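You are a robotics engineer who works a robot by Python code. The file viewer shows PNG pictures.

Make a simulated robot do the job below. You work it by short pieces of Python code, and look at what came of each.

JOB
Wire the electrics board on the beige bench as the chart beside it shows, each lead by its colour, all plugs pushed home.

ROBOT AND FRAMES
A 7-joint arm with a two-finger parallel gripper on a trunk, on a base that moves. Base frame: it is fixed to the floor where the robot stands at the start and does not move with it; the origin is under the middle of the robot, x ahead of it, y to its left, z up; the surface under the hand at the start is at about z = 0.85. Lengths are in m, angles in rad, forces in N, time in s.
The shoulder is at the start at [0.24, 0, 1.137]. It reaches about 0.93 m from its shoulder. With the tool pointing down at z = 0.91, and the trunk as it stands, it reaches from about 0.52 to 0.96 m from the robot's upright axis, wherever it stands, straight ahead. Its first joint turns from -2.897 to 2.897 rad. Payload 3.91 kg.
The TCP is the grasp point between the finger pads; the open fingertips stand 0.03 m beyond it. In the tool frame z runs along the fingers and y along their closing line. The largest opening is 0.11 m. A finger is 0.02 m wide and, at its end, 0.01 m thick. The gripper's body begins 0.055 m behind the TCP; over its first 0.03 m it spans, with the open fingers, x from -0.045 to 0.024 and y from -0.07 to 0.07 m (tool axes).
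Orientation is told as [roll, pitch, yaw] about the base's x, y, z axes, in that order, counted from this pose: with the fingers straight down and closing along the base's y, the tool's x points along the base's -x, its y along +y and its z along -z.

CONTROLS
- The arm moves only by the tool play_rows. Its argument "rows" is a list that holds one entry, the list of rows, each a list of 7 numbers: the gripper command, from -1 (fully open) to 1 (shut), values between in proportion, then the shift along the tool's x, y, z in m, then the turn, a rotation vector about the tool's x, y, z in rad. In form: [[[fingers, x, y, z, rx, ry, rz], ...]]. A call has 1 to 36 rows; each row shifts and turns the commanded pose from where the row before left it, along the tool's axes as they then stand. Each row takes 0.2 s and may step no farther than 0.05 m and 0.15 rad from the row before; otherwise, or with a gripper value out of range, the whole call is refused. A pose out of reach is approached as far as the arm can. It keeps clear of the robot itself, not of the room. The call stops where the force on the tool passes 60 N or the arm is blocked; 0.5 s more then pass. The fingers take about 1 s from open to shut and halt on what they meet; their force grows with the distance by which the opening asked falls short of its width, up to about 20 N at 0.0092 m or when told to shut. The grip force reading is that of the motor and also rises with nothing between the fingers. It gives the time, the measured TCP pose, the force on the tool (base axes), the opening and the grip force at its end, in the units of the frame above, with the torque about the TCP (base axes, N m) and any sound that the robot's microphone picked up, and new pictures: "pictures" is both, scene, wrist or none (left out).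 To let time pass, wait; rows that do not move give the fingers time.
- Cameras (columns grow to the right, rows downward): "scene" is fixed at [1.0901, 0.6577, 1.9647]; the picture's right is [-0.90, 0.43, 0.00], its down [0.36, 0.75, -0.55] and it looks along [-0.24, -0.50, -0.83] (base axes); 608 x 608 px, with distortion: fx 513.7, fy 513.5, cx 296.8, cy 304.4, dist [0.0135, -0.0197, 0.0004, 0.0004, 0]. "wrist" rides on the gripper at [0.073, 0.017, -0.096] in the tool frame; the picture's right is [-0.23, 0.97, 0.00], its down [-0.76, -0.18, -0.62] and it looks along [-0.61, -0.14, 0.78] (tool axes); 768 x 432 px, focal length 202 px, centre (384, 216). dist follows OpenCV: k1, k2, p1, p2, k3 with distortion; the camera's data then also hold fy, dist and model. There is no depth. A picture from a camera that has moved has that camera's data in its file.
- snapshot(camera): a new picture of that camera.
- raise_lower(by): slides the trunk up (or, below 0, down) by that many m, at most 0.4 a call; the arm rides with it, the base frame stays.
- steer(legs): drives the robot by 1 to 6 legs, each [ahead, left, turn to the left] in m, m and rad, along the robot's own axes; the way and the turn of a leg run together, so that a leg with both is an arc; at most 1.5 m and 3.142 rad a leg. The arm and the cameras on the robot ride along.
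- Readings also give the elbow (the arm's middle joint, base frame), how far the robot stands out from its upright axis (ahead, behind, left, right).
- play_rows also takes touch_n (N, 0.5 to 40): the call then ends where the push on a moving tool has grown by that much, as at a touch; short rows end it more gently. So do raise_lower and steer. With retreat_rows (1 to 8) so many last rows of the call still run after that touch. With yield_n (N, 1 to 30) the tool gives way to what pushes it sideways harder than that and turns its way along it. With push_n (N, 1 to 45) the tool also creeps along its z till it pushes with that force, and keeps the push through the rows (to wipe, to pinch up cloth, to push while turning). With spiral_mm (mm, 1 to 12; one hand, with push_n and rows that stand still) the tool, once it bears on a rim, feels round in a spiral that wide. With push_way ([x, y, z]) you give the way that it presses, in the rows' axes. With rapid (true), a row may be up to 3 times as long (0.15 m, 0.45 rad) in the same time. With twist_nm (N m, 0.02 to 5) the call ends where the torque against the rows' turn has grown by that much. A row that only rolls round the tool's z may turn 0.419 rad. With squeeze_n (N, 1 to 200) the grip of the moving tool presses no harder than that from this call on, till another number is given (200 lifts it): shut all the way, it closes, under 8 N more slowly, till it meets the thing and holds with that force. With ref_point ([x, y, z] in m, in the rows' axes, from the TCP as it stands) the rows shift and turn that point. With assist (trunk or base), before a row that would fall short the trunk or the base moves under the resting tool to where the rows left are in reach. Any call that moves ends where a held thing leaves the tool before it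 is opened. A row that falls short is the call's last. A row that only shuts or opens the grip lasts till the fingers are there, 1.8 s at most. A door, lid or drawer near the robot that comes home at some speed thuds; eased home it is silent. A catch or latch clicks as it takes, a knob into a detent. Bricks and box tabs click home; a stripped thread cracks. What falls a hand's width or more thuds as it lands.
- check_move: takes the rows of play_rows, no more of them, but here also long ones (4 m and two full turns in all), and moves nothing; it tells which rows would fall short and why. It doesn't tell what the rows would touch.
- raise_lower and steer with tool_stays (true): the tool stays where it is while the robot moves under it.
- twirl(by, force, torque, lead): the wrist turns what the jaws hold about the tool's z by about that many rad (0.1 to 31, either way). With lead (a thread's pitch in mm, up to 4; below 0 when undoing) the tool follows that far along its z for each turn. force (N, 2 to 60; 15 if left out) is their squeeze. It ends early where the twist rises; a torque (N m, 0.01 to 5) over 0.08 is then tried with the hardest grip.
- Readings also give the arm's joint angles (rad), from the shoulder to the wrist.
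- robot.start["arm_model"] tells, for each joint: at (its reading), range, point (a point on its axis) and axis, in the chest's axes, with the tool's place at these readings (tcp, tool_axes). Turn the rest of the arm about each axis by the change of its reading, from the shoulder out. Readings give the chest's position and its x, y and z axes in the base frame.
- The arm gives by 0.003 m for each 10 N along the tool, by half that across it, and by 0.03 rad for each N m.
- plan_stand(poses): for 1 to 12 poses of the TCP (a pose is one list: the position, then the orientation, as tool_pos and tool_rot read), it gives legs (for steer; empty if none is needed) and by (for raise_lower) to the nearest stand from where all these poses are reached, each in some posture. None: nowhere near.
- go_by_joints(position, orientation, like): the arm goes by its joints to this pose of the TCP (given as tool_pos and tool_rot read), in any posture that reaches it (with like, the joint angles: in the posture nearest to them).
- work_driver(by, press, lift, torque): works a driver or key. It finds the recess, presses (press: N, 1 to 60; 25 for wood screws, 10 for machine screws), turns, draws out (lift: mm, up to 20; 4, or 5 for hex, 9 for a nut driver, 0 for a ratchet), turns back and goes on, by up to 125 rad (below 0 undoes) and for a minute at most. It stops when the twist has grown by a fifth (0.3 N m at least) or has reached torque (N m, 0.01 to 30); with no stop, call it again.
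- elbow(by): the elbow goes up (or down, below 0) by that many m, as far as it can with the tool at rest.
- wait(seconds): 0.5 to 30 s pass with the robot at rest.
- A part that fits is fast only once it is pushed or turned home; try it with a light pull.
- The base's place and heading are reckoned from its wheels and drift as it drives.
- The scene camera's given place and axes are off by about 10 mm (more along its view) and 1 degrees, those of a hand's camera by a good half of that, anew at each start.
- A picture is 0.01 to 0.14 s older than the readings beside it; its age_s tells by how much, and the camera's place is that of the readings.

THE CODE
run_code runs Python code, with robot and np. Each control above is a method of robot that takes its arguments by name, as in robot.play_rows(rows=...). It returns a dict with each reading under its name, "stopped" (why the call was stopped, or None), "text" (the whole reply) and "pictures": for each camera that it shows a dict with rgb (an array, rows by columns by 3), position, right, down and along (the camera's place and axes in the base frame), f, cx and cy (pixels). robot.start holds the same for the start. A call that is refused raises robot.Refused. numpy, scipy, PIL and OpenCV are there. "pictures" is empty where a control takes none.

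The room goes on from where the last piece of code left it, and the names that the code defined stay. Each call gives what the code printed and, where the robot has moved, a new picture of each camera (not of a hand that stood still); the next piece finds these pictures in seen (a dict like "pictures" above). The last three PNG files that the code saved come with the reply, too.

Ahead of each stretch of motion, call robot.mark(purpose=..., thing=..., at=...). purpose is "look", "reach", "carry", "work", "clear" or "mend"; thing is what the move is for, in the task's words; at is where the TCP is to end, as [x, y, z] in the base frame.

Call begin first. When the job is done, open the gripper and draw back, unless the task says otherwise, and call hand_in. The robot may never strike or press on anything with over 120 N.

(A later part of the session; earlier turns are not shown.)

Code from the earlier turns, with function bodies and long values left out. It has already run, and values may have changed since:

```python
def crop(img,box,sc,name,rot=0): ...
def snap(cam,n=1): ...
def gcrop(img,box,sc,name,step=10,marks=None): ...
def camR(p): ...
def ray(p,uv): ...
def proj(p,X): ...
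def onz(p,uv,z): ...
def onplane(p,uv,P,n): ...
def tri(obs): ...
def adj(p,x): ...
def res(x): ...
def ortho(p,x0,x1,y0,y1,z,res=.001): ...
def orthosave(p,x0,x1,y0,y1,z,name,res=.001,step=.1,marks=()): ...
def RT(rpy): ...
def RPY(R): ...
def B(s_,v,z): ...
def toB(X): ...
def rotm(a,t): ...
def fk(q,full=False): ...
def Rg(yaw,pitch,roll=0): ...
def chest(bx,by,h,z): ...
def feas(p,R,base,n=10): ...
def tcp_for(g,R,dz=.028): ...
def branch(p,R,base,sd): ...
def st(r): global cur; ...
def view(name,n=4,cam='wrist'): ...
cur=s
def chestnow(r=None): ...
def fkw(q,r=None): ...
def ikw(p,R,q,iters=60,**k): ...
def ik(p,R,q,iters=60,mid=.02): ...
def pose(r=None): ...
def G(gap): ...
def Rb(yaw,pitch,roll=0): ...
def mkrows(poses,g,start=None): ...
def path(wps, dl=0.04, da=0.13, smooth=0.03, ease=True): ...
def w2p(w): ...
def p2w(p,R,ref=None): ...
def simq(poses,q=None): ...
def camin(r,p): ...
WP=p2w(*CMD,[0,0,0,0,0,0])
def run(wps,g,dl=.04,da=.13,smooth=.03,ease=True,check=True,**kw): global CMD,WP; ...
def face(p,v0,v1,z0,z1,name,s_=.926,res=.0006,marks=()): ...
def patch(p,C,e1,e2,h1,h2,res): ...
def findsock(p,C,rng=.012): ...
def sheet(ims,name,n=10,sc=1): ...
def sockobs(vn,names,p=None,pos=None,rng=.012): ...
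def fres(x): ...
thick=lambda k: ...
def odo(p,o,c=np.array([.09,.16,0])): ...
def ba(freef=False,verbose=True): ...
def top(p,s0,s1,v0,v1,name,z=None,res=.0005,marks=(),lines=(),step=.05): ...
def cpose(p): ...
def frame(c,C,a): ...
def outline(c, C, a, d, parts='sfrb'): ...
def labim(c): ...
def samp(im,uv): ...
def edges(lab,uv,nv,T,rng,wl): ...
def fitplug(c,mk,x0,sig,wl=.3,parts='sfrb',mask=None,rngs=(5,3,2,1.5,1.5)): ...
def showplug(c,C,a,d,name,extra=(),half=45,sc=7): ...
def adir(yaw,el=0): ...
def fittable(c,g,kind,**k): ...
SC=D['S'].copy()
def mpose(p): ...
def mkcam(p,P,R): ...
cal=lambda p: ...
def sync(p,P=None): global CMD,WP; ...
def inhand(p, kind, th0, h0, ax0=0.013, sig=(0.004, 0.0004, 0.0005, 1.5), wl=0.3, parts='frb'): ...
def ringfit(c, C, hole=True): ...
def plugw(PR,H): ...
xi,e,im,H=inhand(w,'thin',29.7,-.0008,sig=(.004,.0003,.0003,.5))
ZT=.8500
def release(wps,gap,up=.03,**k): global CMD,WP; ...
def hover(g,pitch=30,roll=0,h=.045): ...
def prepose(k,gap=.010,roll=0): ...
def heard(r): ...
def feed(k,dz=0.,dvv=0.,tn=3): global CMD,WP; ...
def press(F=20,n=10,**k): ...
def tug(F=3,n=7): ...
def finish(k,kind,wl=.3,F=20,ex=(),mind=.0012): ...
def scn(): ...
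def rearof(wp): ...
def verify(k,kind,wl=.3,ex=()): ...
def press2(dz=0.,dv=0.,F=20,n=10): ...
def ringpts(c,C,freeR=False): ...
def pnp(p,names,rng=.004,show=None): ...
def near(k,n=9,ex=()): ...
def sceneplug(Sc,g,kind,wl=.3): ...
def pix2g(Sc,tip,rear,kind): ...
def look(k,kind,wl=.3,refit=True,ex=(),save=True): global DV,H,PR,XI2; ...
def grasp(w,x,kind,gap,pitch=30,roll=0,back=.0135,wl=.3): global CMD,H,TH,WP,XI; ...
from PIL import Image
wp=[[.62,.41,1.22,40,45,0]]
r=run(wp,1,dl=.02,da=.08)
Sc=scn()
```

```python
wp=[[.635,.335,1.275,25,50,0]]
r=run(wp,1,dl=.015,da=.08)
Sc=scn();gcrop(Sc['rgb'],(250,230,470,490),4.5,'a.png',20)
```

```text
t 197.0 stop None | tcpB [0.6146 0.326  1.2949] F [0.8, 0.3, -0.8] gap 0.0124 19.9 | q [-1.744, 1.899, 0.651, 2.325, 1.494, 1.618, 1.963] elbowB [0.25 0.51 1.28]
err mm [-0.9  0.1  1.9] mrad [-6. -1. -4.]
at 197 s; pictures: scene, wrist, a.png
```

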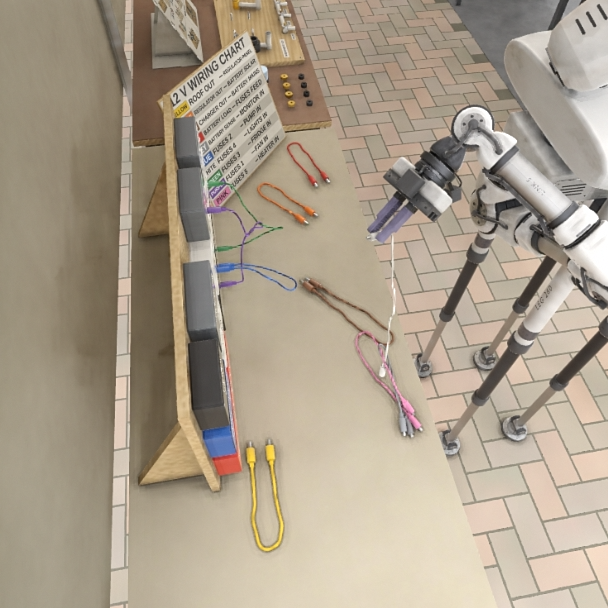

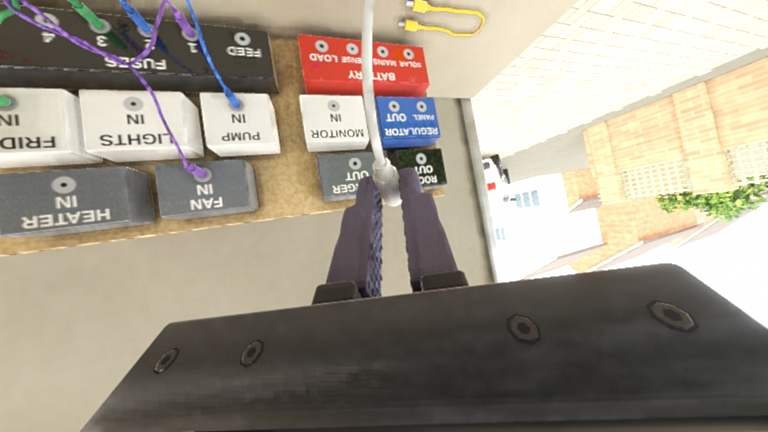

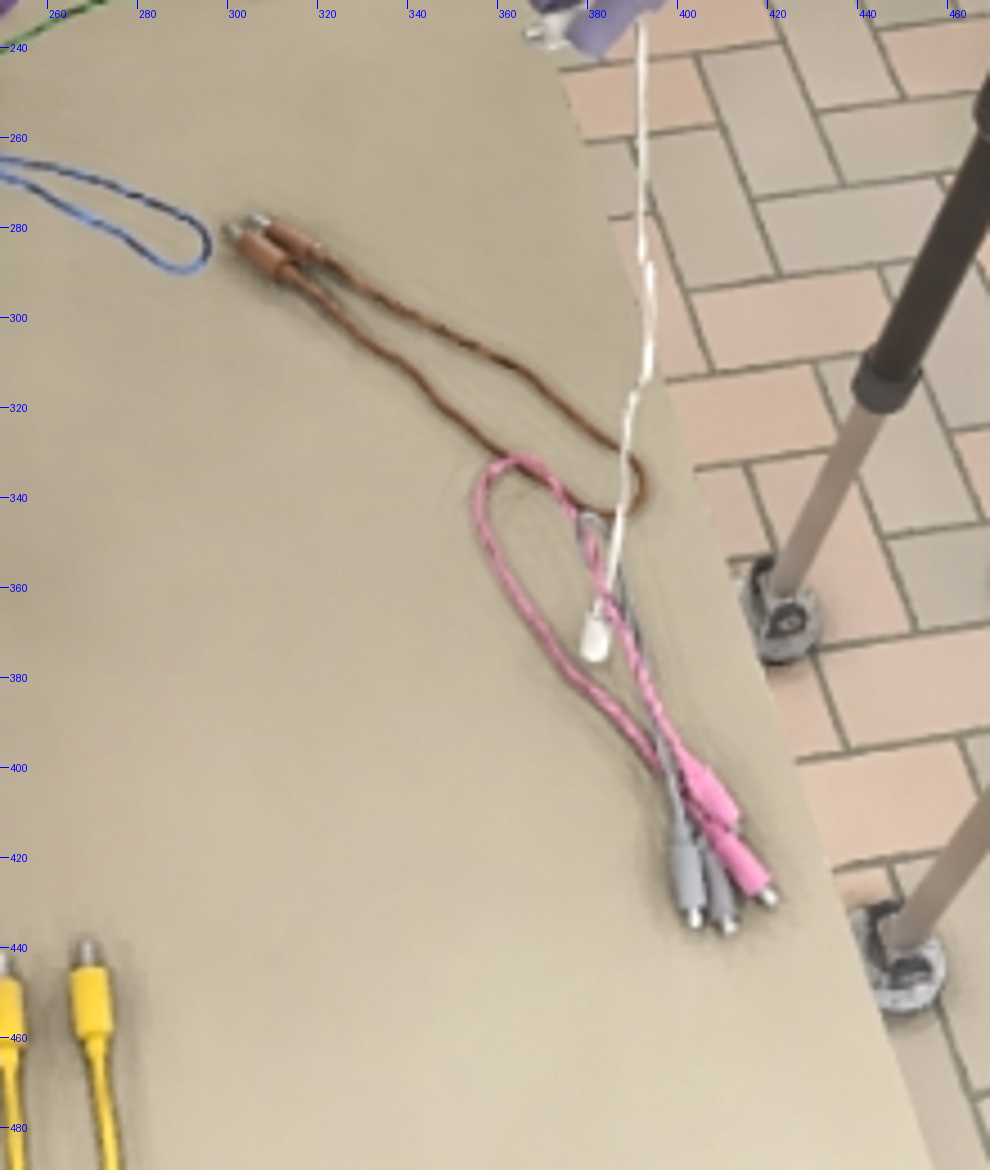

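```python
Sc=adj(snap('scene',16),SC)
gcrop(Sc['rgb'],(340,315,440,445),9,'a.png',10)
top(Sc,.45,.8,.2,.7,'b.png')
P,R=w2p(WP);rear=rearof(WP);print(rear)
for z in (.857,.87,.89,.91,.93,.95):print(z,toB(onz(Sc,(382,376),z)),toB(onz(Sc,(384,362),z)))
```

```text
[0.6129 0.3244 1.2653]
0.857 [0.5776 0.4156 0.857 ] [0.563 0.38  0.857]
0.87 [0.5811 0.4216 0.87  ] [0.5667 0.3864 0.87  ]
0.89 [0.5864 0.4308 0.89  ] [0.5723 0.3962 0.89  ]
0.91 [0.5918 0.44   0.91  ] [0.5779 0.406  0.91  ]
0.93 [0.5972 0.4491 0.93  ] [0.5836 0.4159 0.93  ]
0.95 [0.6025 0.4583 0.95  ] [0.5892 0.4257 0.95  ]
at 197 s; pictures: a.png, b.png
```

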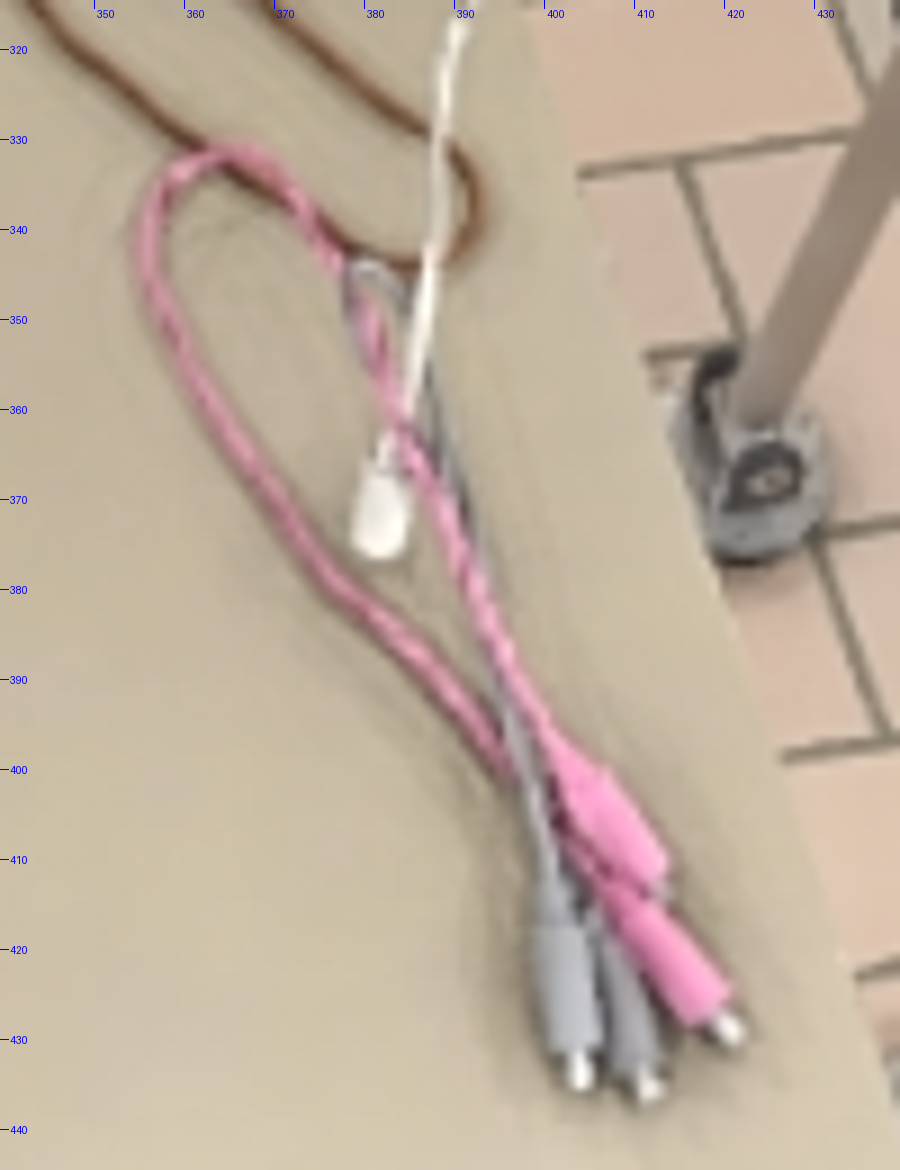

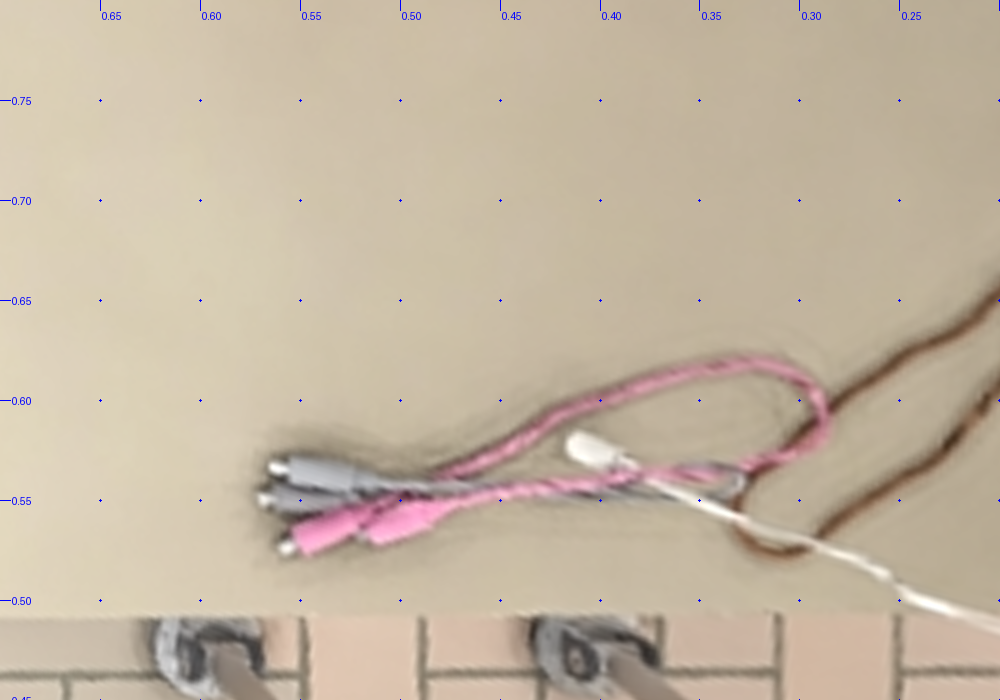

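```python
wp=[[.69,.385,1.285,22,50,0],[.73,.39,1.305,20,52,0]]
o=simq(path([WP]+wp));print(o[-1].round(2))
robot.mark(purpose='carry',thing='white lead',at=list(w2p(wp[-1])[0]))
r=run(wp,1,dl=.015,da=.08)
Sc=adj(snap('scene',8),SC);gcrop(Sc['rgb'],(270,260,450,460),6,'a.png',20)
```

```text
[-1.61  1.89  0.83  2.05  1.66  1.49  2.22  0.    0.3   0.52  1.28]
t 199.4 stop None | tcpB [0.7079 0.384  1.3232] F [0.1, 0.1, -1.2] gap 0.0124 19.7 | q [-1.616, 1.894, 0.833, 2.039, 1.646, 1.489, 2.225] elbowB [0.3  0.51 1.27]
err mm [-1.3  1.5  1. ] mrad [-2.  4.  1.]
at 201 s; pictures: scene, wrist, a.png
```

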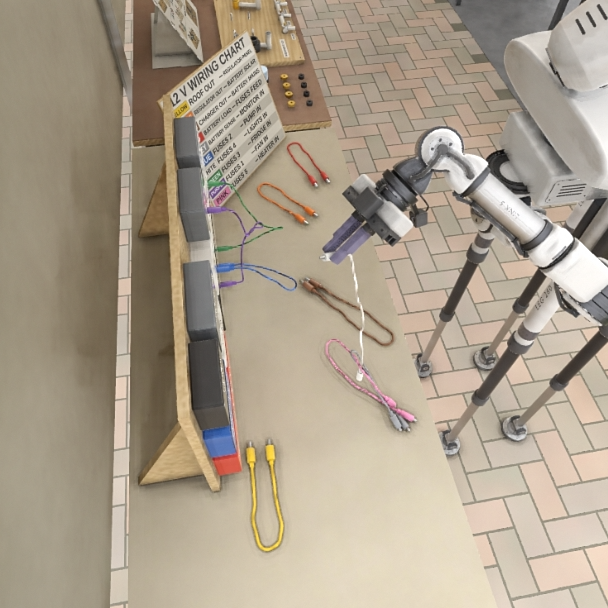

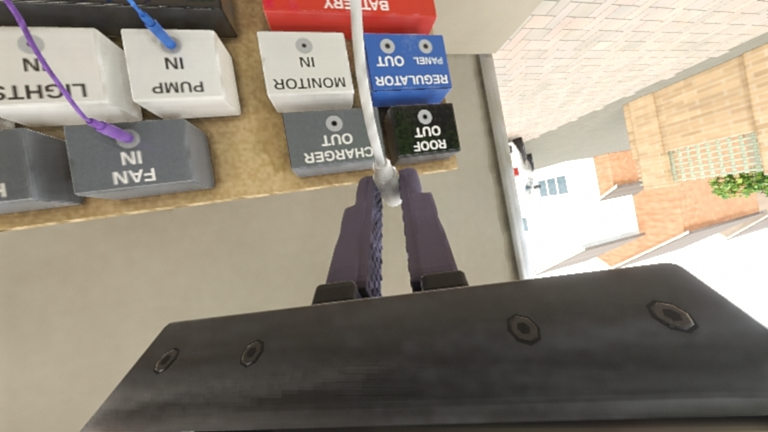

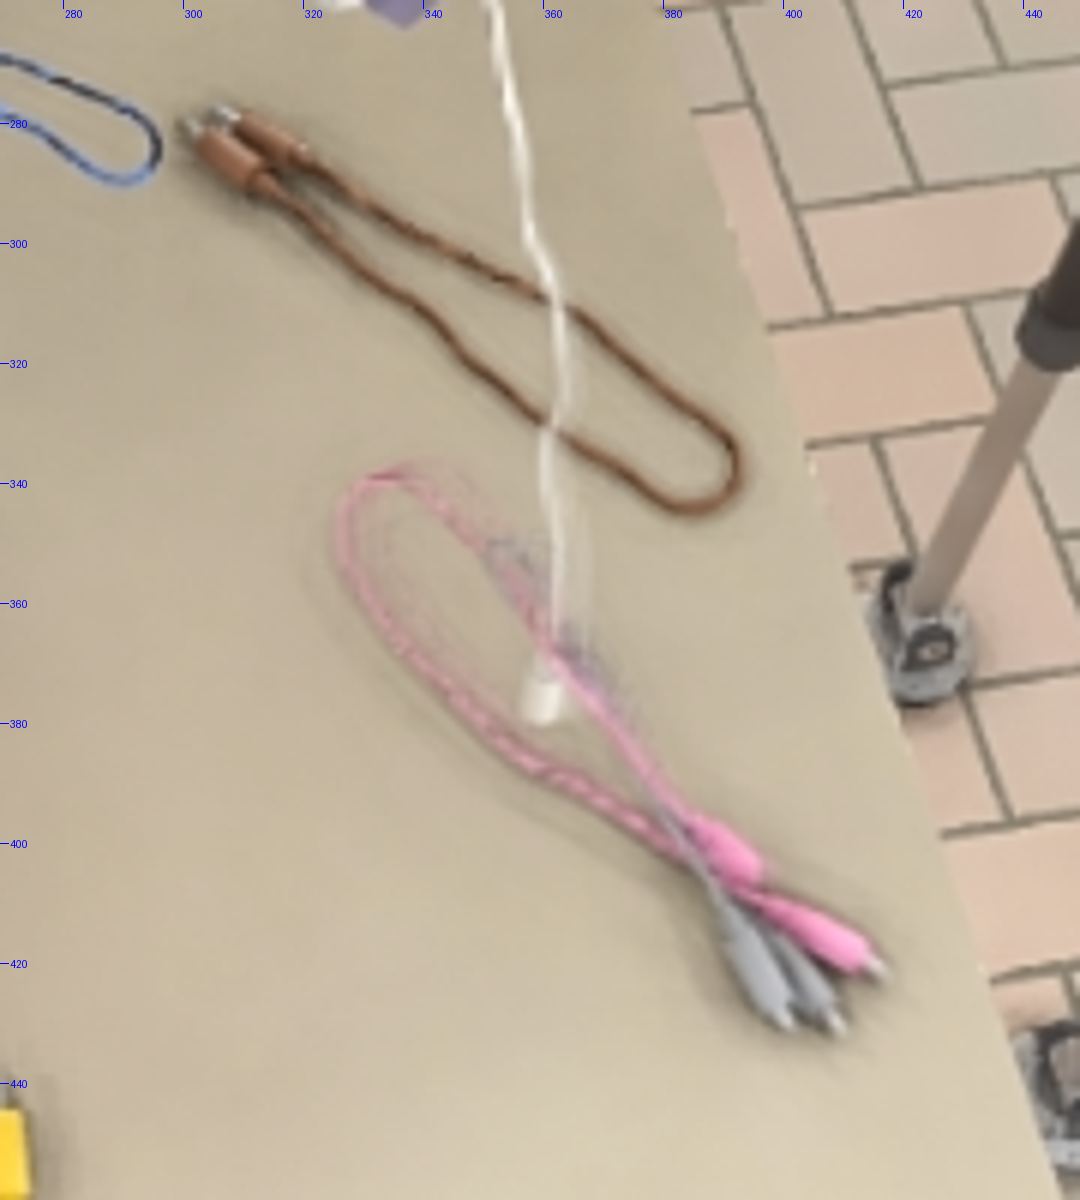

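```python
Sc=adj(snap('scene',16),SC)
gcrop(Sc['rgb'],(315,320,425,445),9,'a.png',10)
print(rearof(WP))
for z in (.857,.87,.89,.91,.93,.95,.97):print(z,toB(onz(Sc,(360,379),z)),toB(onz(Sc,(361,367),z)))
```

```text
[0.7074 0.3815 1.2944]
0.857 [0.6312 0.4147 0.857 ] [0.6213 0.3841 0.857 ]
0.87 [0.634  0.4207 0.87  ] [0.6242 0.3904 0.87  ]
0.89 [0.6384 0.4299 0.89  ] [0.6288 0.4001 0.89  ]
0.91 [0.6428 0.4391 0.91  ] [0.6334 0.4099 0.91  ]
0.93 [0.6472 0.4483 0.93  ] [0.638  0.4196 0.93  ]
0.95 [0.6516 0.4575 0.95  ] [0.6426 0.4294 0.95  ]
0.97 [0.656  0.4667 0.97  ] [0.6471 0.4391 0.97  ]
at 201 s; pictures: a.png
```

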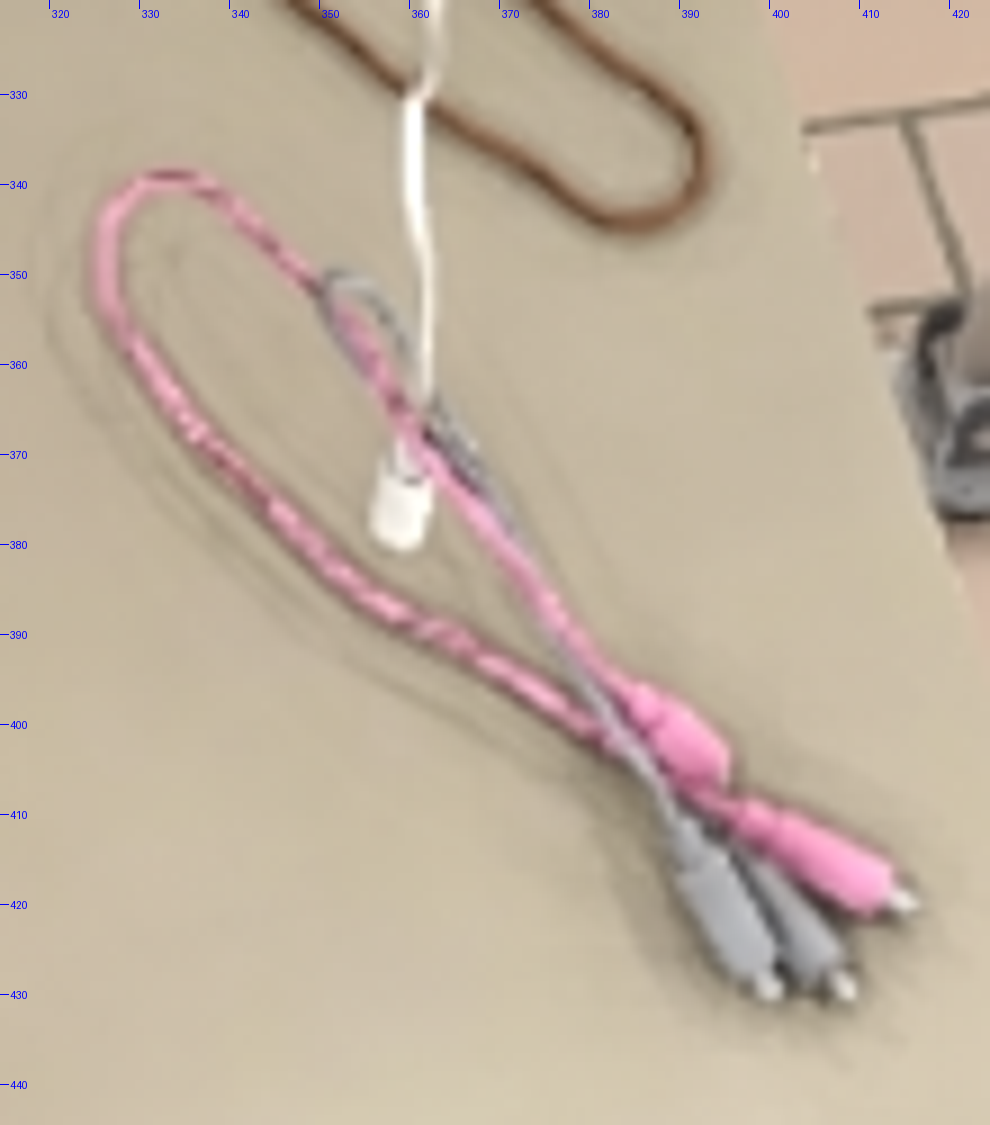

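```python
print([j['range'] for j in robot.start['arm_model']['joints']] if 'joints' in robot.start['arm_model'] else robot.start['arm_model'].keys())
A=[.585,.36,1.295,20,52,0]
for end in ([.58,.07,ZT+.008,-90,30.5,0],[.60,.07,ZT+.008,-70,30.5,0],[.61,.08,ZT+.008,-50,30.5,0],[.58,.07,ZT+.008,-105,30.5,0]):
    wp=[A,[.585,.25,1.17,end[3]*.35,42,0],[.585,.13,1.02,end[3]*.8,33,0],end]
    o=simq(path([WP]+wp));print(end,'maxerr',o[:,7].max().round(1));print(o[::4].round(2));print(o[-1].round(2))
```

```text
dict_keys(['at', 'range', 'point', 'axis', 'slides', 'tcp', 'tool_axes'])
[0.58, 0.07, 0.858, -90, 30.5, 0] maxerr 116.7
[[-1.65  1.88  0.8   2.1   1.63  1.51  2.21  0.    0.29  0.52  1.27]
 [-1.85  1.72  0.51  2.37  1.36  1.59  2.24  0.    0.21  0.52  1.22]
 [-1.74  1.5   0.58  2.46  1.22  1.54  2.59  0.    0.25  0.54  1.14]
 [-1.57  1.3   0.76  2.52  1.19  1.57  2.92  0.    0.31  0.53  1.07]
 [-1.01  0.89  0.78  2.57  1.44  2.01  3.   42.4   0.47  0.42  0.93]
 [-0.97  2.16  2.18  2.56  1.9   0.22  3.   48.01  0.49  0.42  1.32]]
[-0.89  2.16  2.26  2.53  1.93  0.17  3.   39.46  0.51  0.4   1.32]
[0.6, 0.07, 0.858, -70, 30.5, 0] maxerr 34.2
[[-1.65  1.88  0.8   2.1   1.63  1.51  2.21  0.    0.29  0.52  1.27]
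 [-1.85  1.72  0.51  2.38  1.36  1.59  2.23  0.    0.21  0.52  1.22]
 [-1.73  1.5   0.61  2.49  1.23  1.53  2.56  0.    0.25  0.54  1.14]
 [-1.53  1.34  0.9   2.57  1.29  1.51  2.84 22.76  0.33  0.53  1.08]
 [-1.38  1.52  1.52  2.57  1.6   1.11  3.   33.64  0.39  0.53  1.13]]
[-1.1   1.95  2.04  2.53  1.91  0.48  2.83  0.    0.47  0.47  1.26]
[0.61, 0.08, 0.858, -50, 30.5, 0] maxerr 66.2
[[-1.65  1.88  0.8   2.1   1.63  1.51  2.21  0.    0.29  0.52  1.27]
 [-1.85  1.72  0.51  2.39  1.36  1.59  2.22  0.    0.21  0.52  1.22]
 [-1.72  1.52  0.64  2.54  1.25  1.51  2.49  0.    0.25  0.54  1.15]
 [-1.47  1.48  1.02  2.57  1.38  1.43  2.64 58.55  0.36  0.54  1.13]
 [-1.33  1.35  1.61  2.57  1.89  1.24  2.72 47.54  0.41  0.51  1.06]]
[-1.3   1.33  1.83  2.57  2.12  1.15  2.7  15.45  0.41  0.51  1.05]
[0.58, 0.07, 0.858, -105, 30.5, 0] maxerr 184.9
[[ -1.65   1.88   0.79   2.1    1.63   1.51   2.21   0.     0.29   0.52   1.27]
 [ -1.85   1.71   0.51   2.37   1.36   1.59   2.25   0.     0.21   0.52   1.22]
 [ -1.73   1.48   0.58   2.43   1.2    1.55   2.64   0.     0.25   0.54   1.14]
 [ -1.55   1.28   0.72   2.47   1.15   1.61   2.99   0.     0.32   0.53   1.06]
 [ -1.     0.94   0.67   2.53   1.3    2.01   3.    59.14   0.47   0.43   0.95]
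 [ -0.82   0.89   1.07   2.57   1.54   2.01   3.   184.92   0.51   0.37   0.93]]
[-0.75  2.16  2.41  2.48  2.16  0.05  3.   86.89  0.53  0.38  1.32]
at 201 s; pictures: none, as the robot has not moved
```

```python
robot.mark(purpose='mend',thing='white lead',at=list(w2p(A)[0]))
r=run([A],1,dl=.025,da=.08)
import time;time.sleep(1.5)
Sc=adj(snap('scene',1),SC);gcrop(Sc['rgb'],(315,300,445,445),8,'a.png',10)
```

```text
t 203.5 stop None | tcpB [0.5608 0.3534 1.3129] F [-0.4, 0.4, -1.6] gap 0.0124 19.9 | q [-1.794, 1.724, 0.476, 2.34, 1.435, 1.716, 2.162] elbowB [0.23 0.52 1.22]
err mm [-3.5  1.   0.7] mrad [-2.  1. -2.]
at 204 s; pictures: scene, wrist, a.png
```

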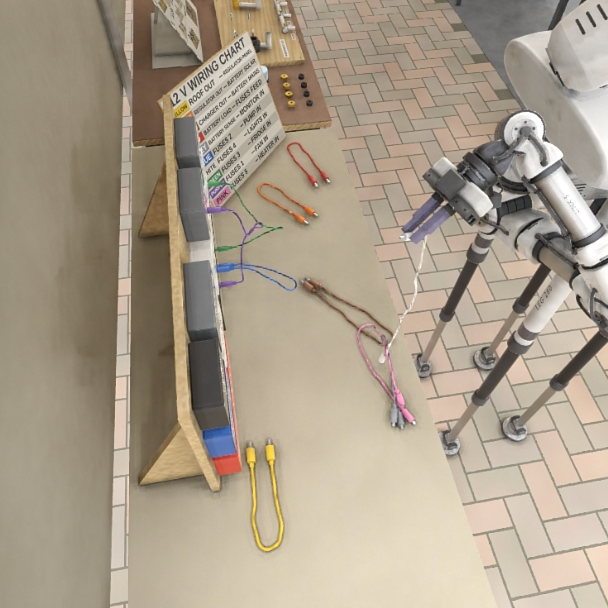

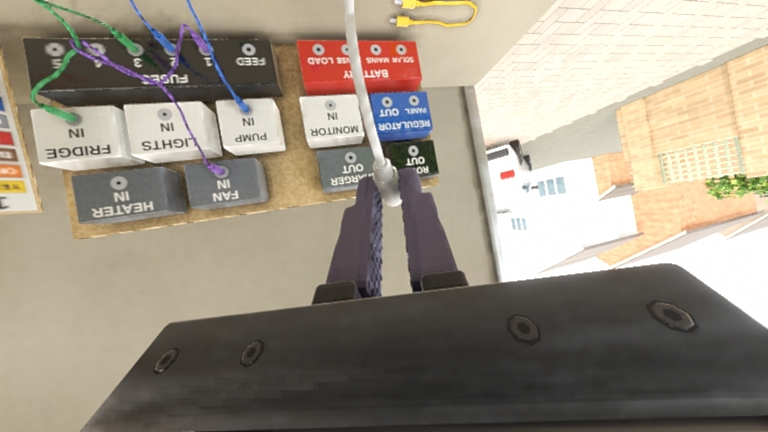

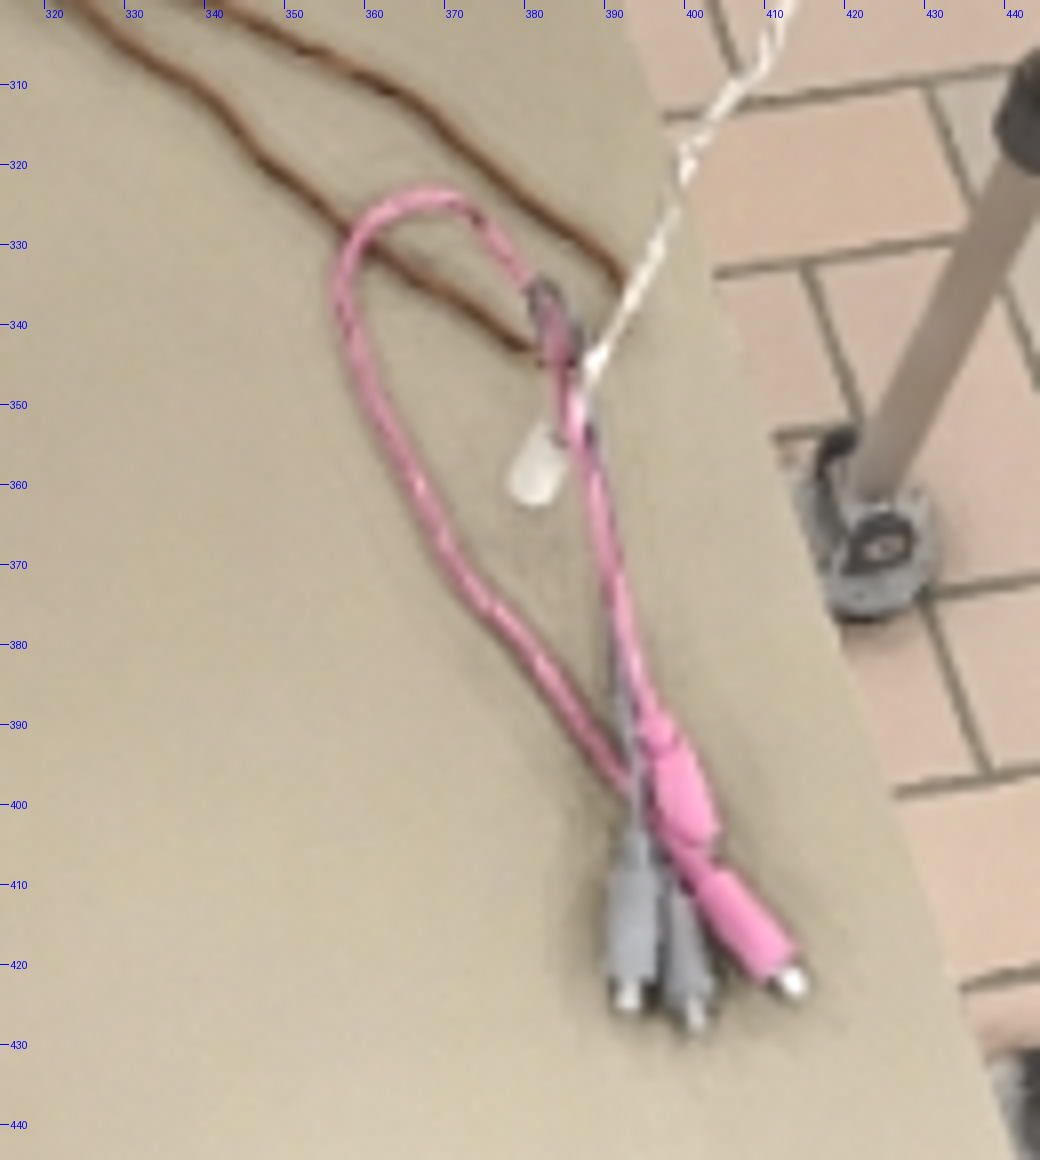

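```python
am=robot.start['arm_model'];print(am['range'],am['slides']);print({k:v for k,v in cur.items() if k not in('pictures','text')})
def chk(wp,w0=None,dl=.05,da=.15):
    ps=path([WP]+wp,dl,da);print(len(ps),robot.check_move(rows=[mkrows(ps[:36],1)])['text'][:700])
A1=[.70,.41,1.275,10,50,0]
for end in ([.63,.08,ZT+.008,-60,30.5,0],[.62,.08,ZT+.012,-50,15,0],[.62,.09,ZT+.012,-30,5,0],[.63,.09,ZT+.012,-60,20,0]):
    wp=[A1,[.65,.28,1.17,end[3]*.3,35,0],[.63,.15,1.02,end[3]*.7,end[4]+2,0],end]
    o=simq(path([WP]+wp));print(end,'maxerr',o[:,7].max().round(1));print(o[-1].round(2));chk(wp)
```

```text
[[-2.86234, 2.86234], [-1.15192, 2.16421], [-2.56563, 2.56563], [0.03491, 2.56563], [-2.86234, 2.86234], [-2.00713, 2.00713], [-3.00197, 3.00197]] [False, False, False, False, False, False, False]
{'stopped': None, 't': 203.5, 'tool_pos': [0.6348, 0.1907, 1.3129], 'tool_rot': [-0.002, -0.906, 0.078], 'contact_force': [-0.4, 0.4, -1.6], 'torque': [0.04, -0.06, 0.01], 'finger_gap': 0.0124, 'gripper_force': 19.9, 'joint angles': [-1.794, 1.724, 0.476, 2.34, 1.435, 1.716, 2.162], 'elbow': [0.3587, 0.444, 1.2243], "joints allow a turn about the tool's z of": [0.873, -0.175], 'trunk travel left (down, up)': [-0.654, 0.028], 'robot x, y, heading': [0.092, 0.1598, -0.271], 'stands out': [0.547, 0.34, 0.422, 0.34], 'chest position': [0.2296, 0.1241, 1.1403], 'chest axes': [[0.9627, -0.2707, 0.0], [0.2707, 0.9627, 0.0], [0.0, 0.0, 1.0]]}
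[0.63, 0.08, 0.858, -60, 30.5, 0] maxerr 10.9
[-1.3   1.36  1.8   2.5   1.98  1.08  2.94  0.    0.42  0.51  1.06]
15 would fall short: row 11, 12 (row 11: joint 4 at its end (1 is at the shoulder); short by 0.034 m and 0.07 rad; another posture of the arm reaches the last pose; with assist the robot looks for a place from which the rows are in reach)
[0.62, 0.08, 0.862, -50, 15, 0] maxerr 0.0
[-1.05  1.53  1.74  2.47  1.88  1.27  2.56  0.    0.5   0.48  1.12]
15 every row is in reach
[0.62, 0.09, 0.862, -30, 5, 0] maxerr 0.0
[-0.94  1.62  1.74  2.4   1.74  1.37  2.19  0.    0.53  0.45  1.15]
14 every row is in reach
[0.63, 0.09, 0.862, -60, 20, 0] maxerr 0.0
[-1.17  1.46  1.74  2.46  1.86  1.22  2.87  0.    0.46  0.5   1.09]
15 every row is in reach
at 204 s; pictures: scene, wrist
```

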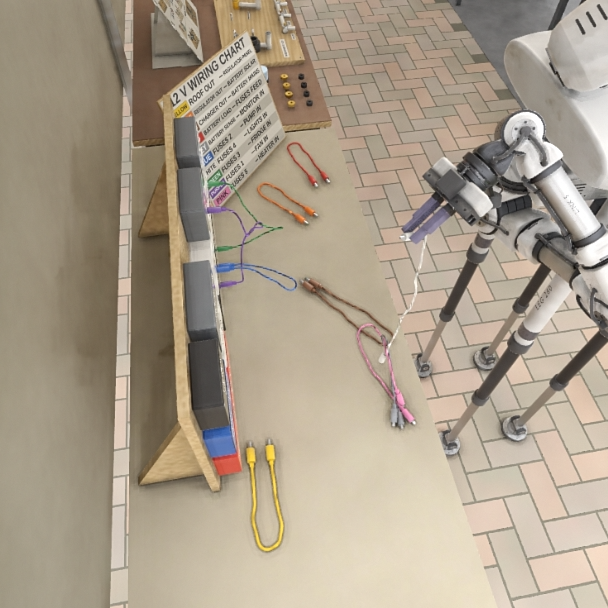

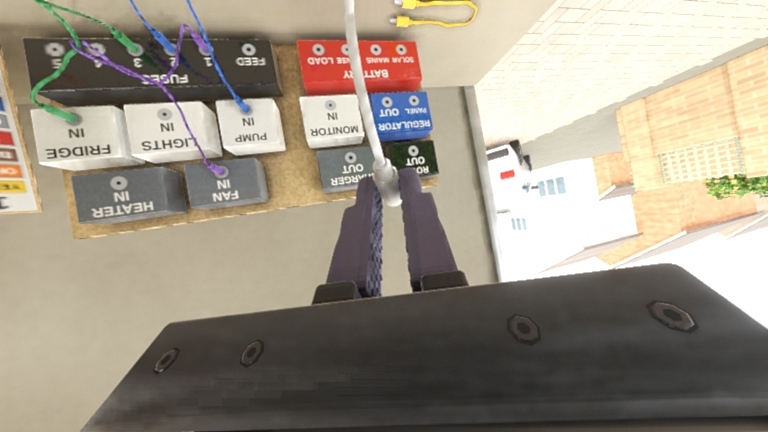

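```python
def wc(w):
    p,R=w2p(w);q=np.array(cur['joint angles']);return p,R
A1=[.70,.41,1.275,10,50,0]
for end in ([.63,.07,ZT+.009,-62,26,0],[.64,.07,ZT+.009,-55,26,0],[.635,.075,ZT+.009,-60,25,0],[.62,.07,ZT+.009,-65,25,0]):
    wp=[A1,[.665,.28,1.17,end[3]*.3,30,0],[.645,.14,1.02,end[3]*.8,20,0],end]
    o=simq(path([WP]+wp));print(end,'maxerr',o[:,7].max().round(1));print(o[-1].round(2));chk(wp)
    h=list(end);h[2]+=.04;print(simq([w2p(h)],o[-1,:7])[-1].round(2))
Sc=adj(snap('scene',8),SC);top(Sc,.45,.95,-.1,.7,'a.png',res=.0007)
```

```text
[0.63, 0.07, 0.859, -62, 26, 0] maxerr 0.0
[-1.19  1.4   1.77  2.47  1.93  1.14  2.91  0.    0.45  0.5   1.07]
15 every row is in reach
[-1.18  1.47  1.65  2.49  1.8   1.16  2.89  0.    0.46  0.5   1.1 ]
[0.64, 0.07, 0.859, -55, 26, 0] maxerr 0.0
[-1.17  1.43  1.77  2.47  1.99  1.14  2.74  0.    0.46  0.49  1.08]
15 every row is in reach
[-1.16  1.49  1.66  2.49  1.86  1.16  2.73  0.    0.46  0.5   1.11]
[0.635, 0.075, 0.859, -60, 25, 0] maxerr 0.0
[-1.19  1.41  1.76  2.46  1.93  1.15  2.88  0.    0.45  0.5   1.08]
15 every row is in reach
[-1.18  1.48  1.65  2.48  1.8   1.18  2.86  0.    0.46  0.5   1.1 ]
[0.62, 0.07, 0.859, -65, 25, 0] maxerr 0.0
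[-1.2   1.4   1.76  2.48  1.91  1.16  2.96  0.    0.45  0.5   1.07]
16 every row is in reach
[-1.19  1.46  1.64  2.5   1.78  1.18  2.94  0.    0.46  0.5   1.1 ]
at 204 s; pictures: scene, wrist, a.png
```

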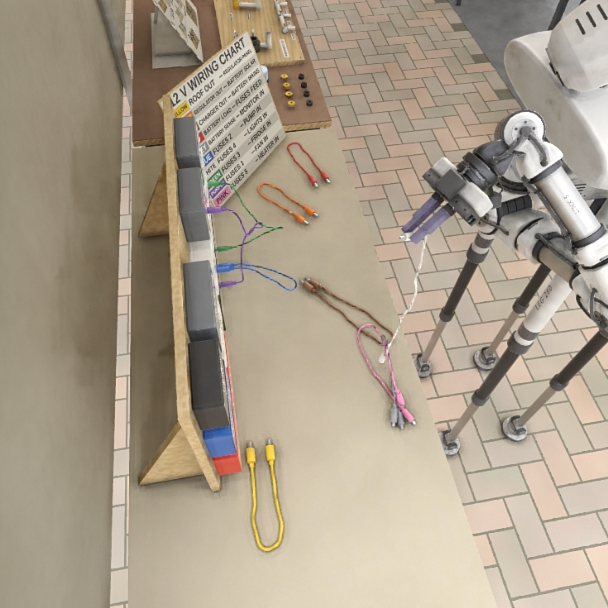

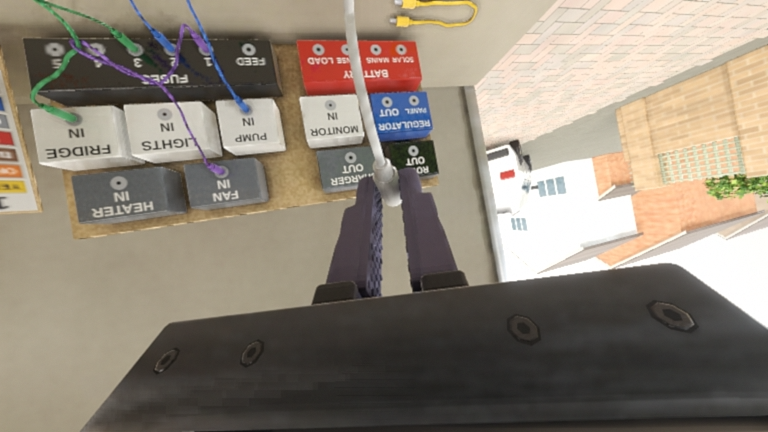

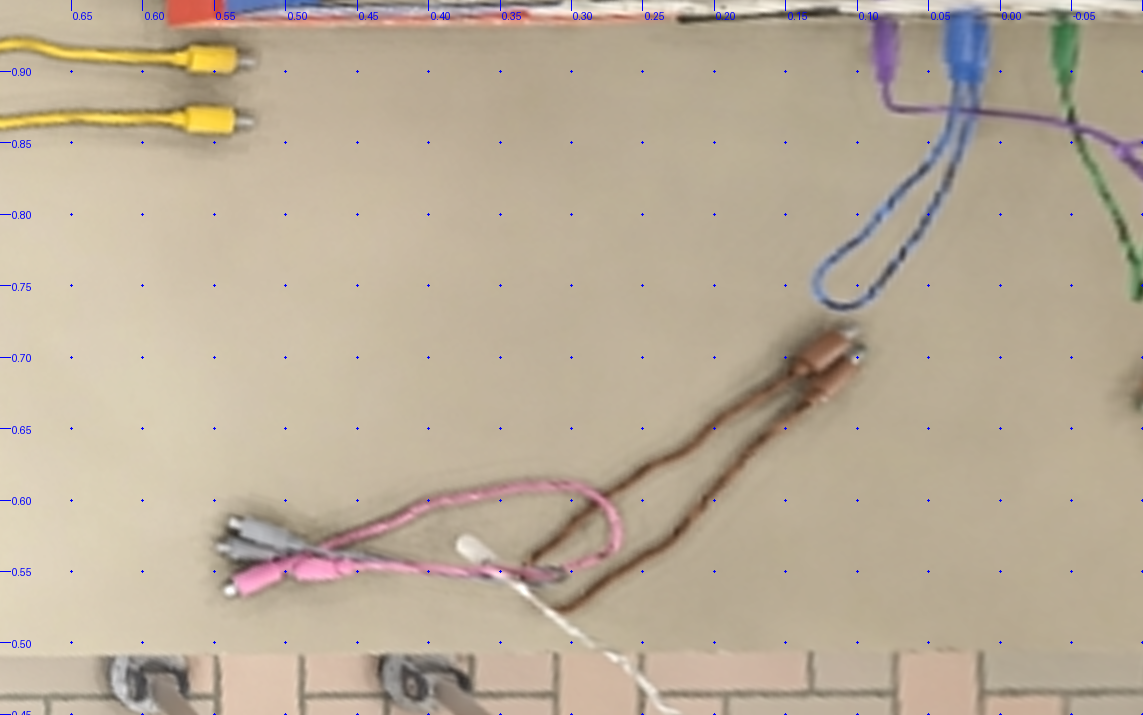

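```python
wp=[[.765,.425,1.298,12,50,0],[.70,.385,1.258,5,45,0],[.635,.27,1.17,-15,30,0]]
o=simq(path([WP]+wp));print(o[:,7].max());chk(wp)
robot.mark(purpose='mend',thing='white lead',at=list(w2p(wp[-1])[0]))
r=run(wp,1,dl=.022,da=.08,smooth=.015)
Sc=adj(snap('scene',4),SC);gcrop(Sc['rgb'],(290,300,435,445),8,'a.png',10)
```

```text
5.229995379019737e-13
10 every row is in reach
t 208.4 stop None | tcpB [0.6184 0.2733 1.1958] F [0.1, 0.4, 0.4] gap 0.0124 19.9 | q [-1.536, 1.618, 0.785, 2.318, 1.272, 1.658, 2.532] elbowB [0.33 0.53 1.18]
err mm [-3.1 -0.3  1.6] mrad [-2. -1. -4.]
at 210 s; pictures: scene, wrist, a.png
```

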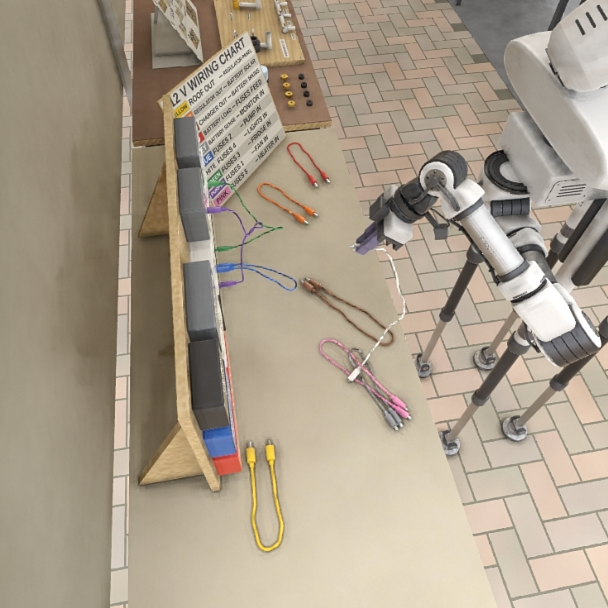

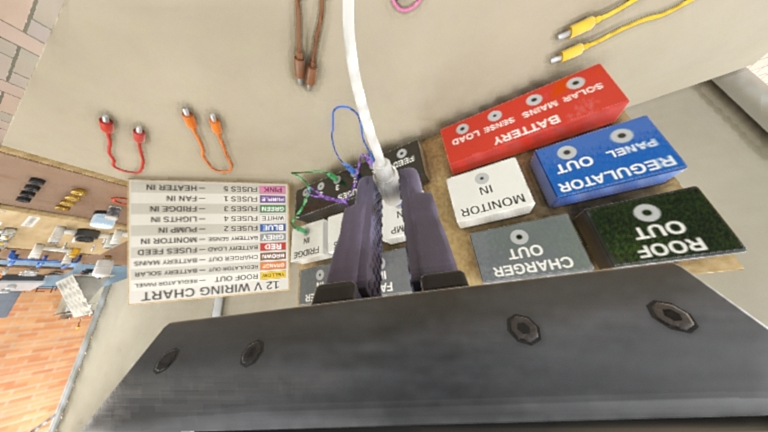

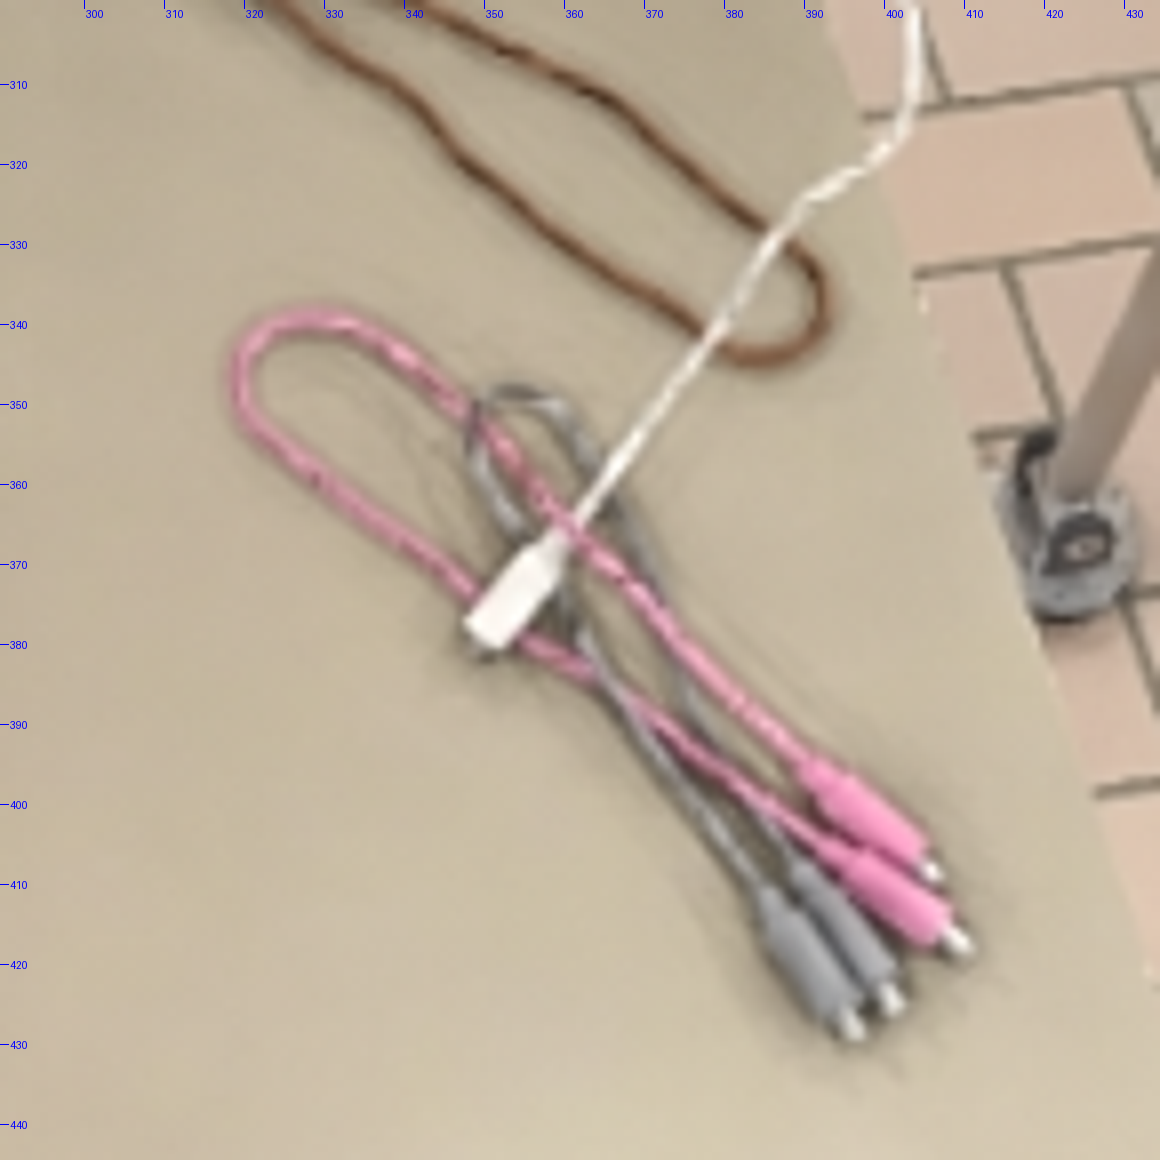

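```python
Sc=adj(snap('scene',4),SC);print(toB(onz(Sc,(360,366),ZT+.02)))
end=[.63,.075,ZT+.0105,-60,27,0]
wp=[[.64,.15,1.03,-48,20,0],[.63,.085,ZT+.04,-60,26,0],end]
o=simq(path([WP]+wp));print(o[:,7].max());chk(wp)
robot.mark(purpose='mend',thing='white lead',at=list(w2p(wp[-1])[0]))
r=run(wp,1,dl=.03,da=.1,smooth=.015)
Sc=adj(snap('scene',4),SC);top(Sc,.45,.95,-.1,.7,'a.png',res=.0007)
P,R=pose();print('plug shoulder z',(P+R@H[0])[2]-ZT,'tip',WP)
```

```text
[0.626  0.3874 0.87  ]
3.735657793560175e-13
9 every row is in reach
t 214.2 stop None | tcpB [0.6197 0.0839 0.889 ] F [-0.1, 0.4, 0.5] gap 0.0124 20.1 | q [-1.257, 1.239, 1.71, 2.496, 1.969, 1.292, 2.95] elbowB [0.43 0.49 1.01]
err mm [-3.9 -2.1  3.6] mrad [ 1.  2. -5.]
plug shoulder z 0.013857936805899751 tip [  0.63     0.075    0.8605 -60.      27.       0.    ]
at 214 s; pictures: scene, wrist, a.png
```

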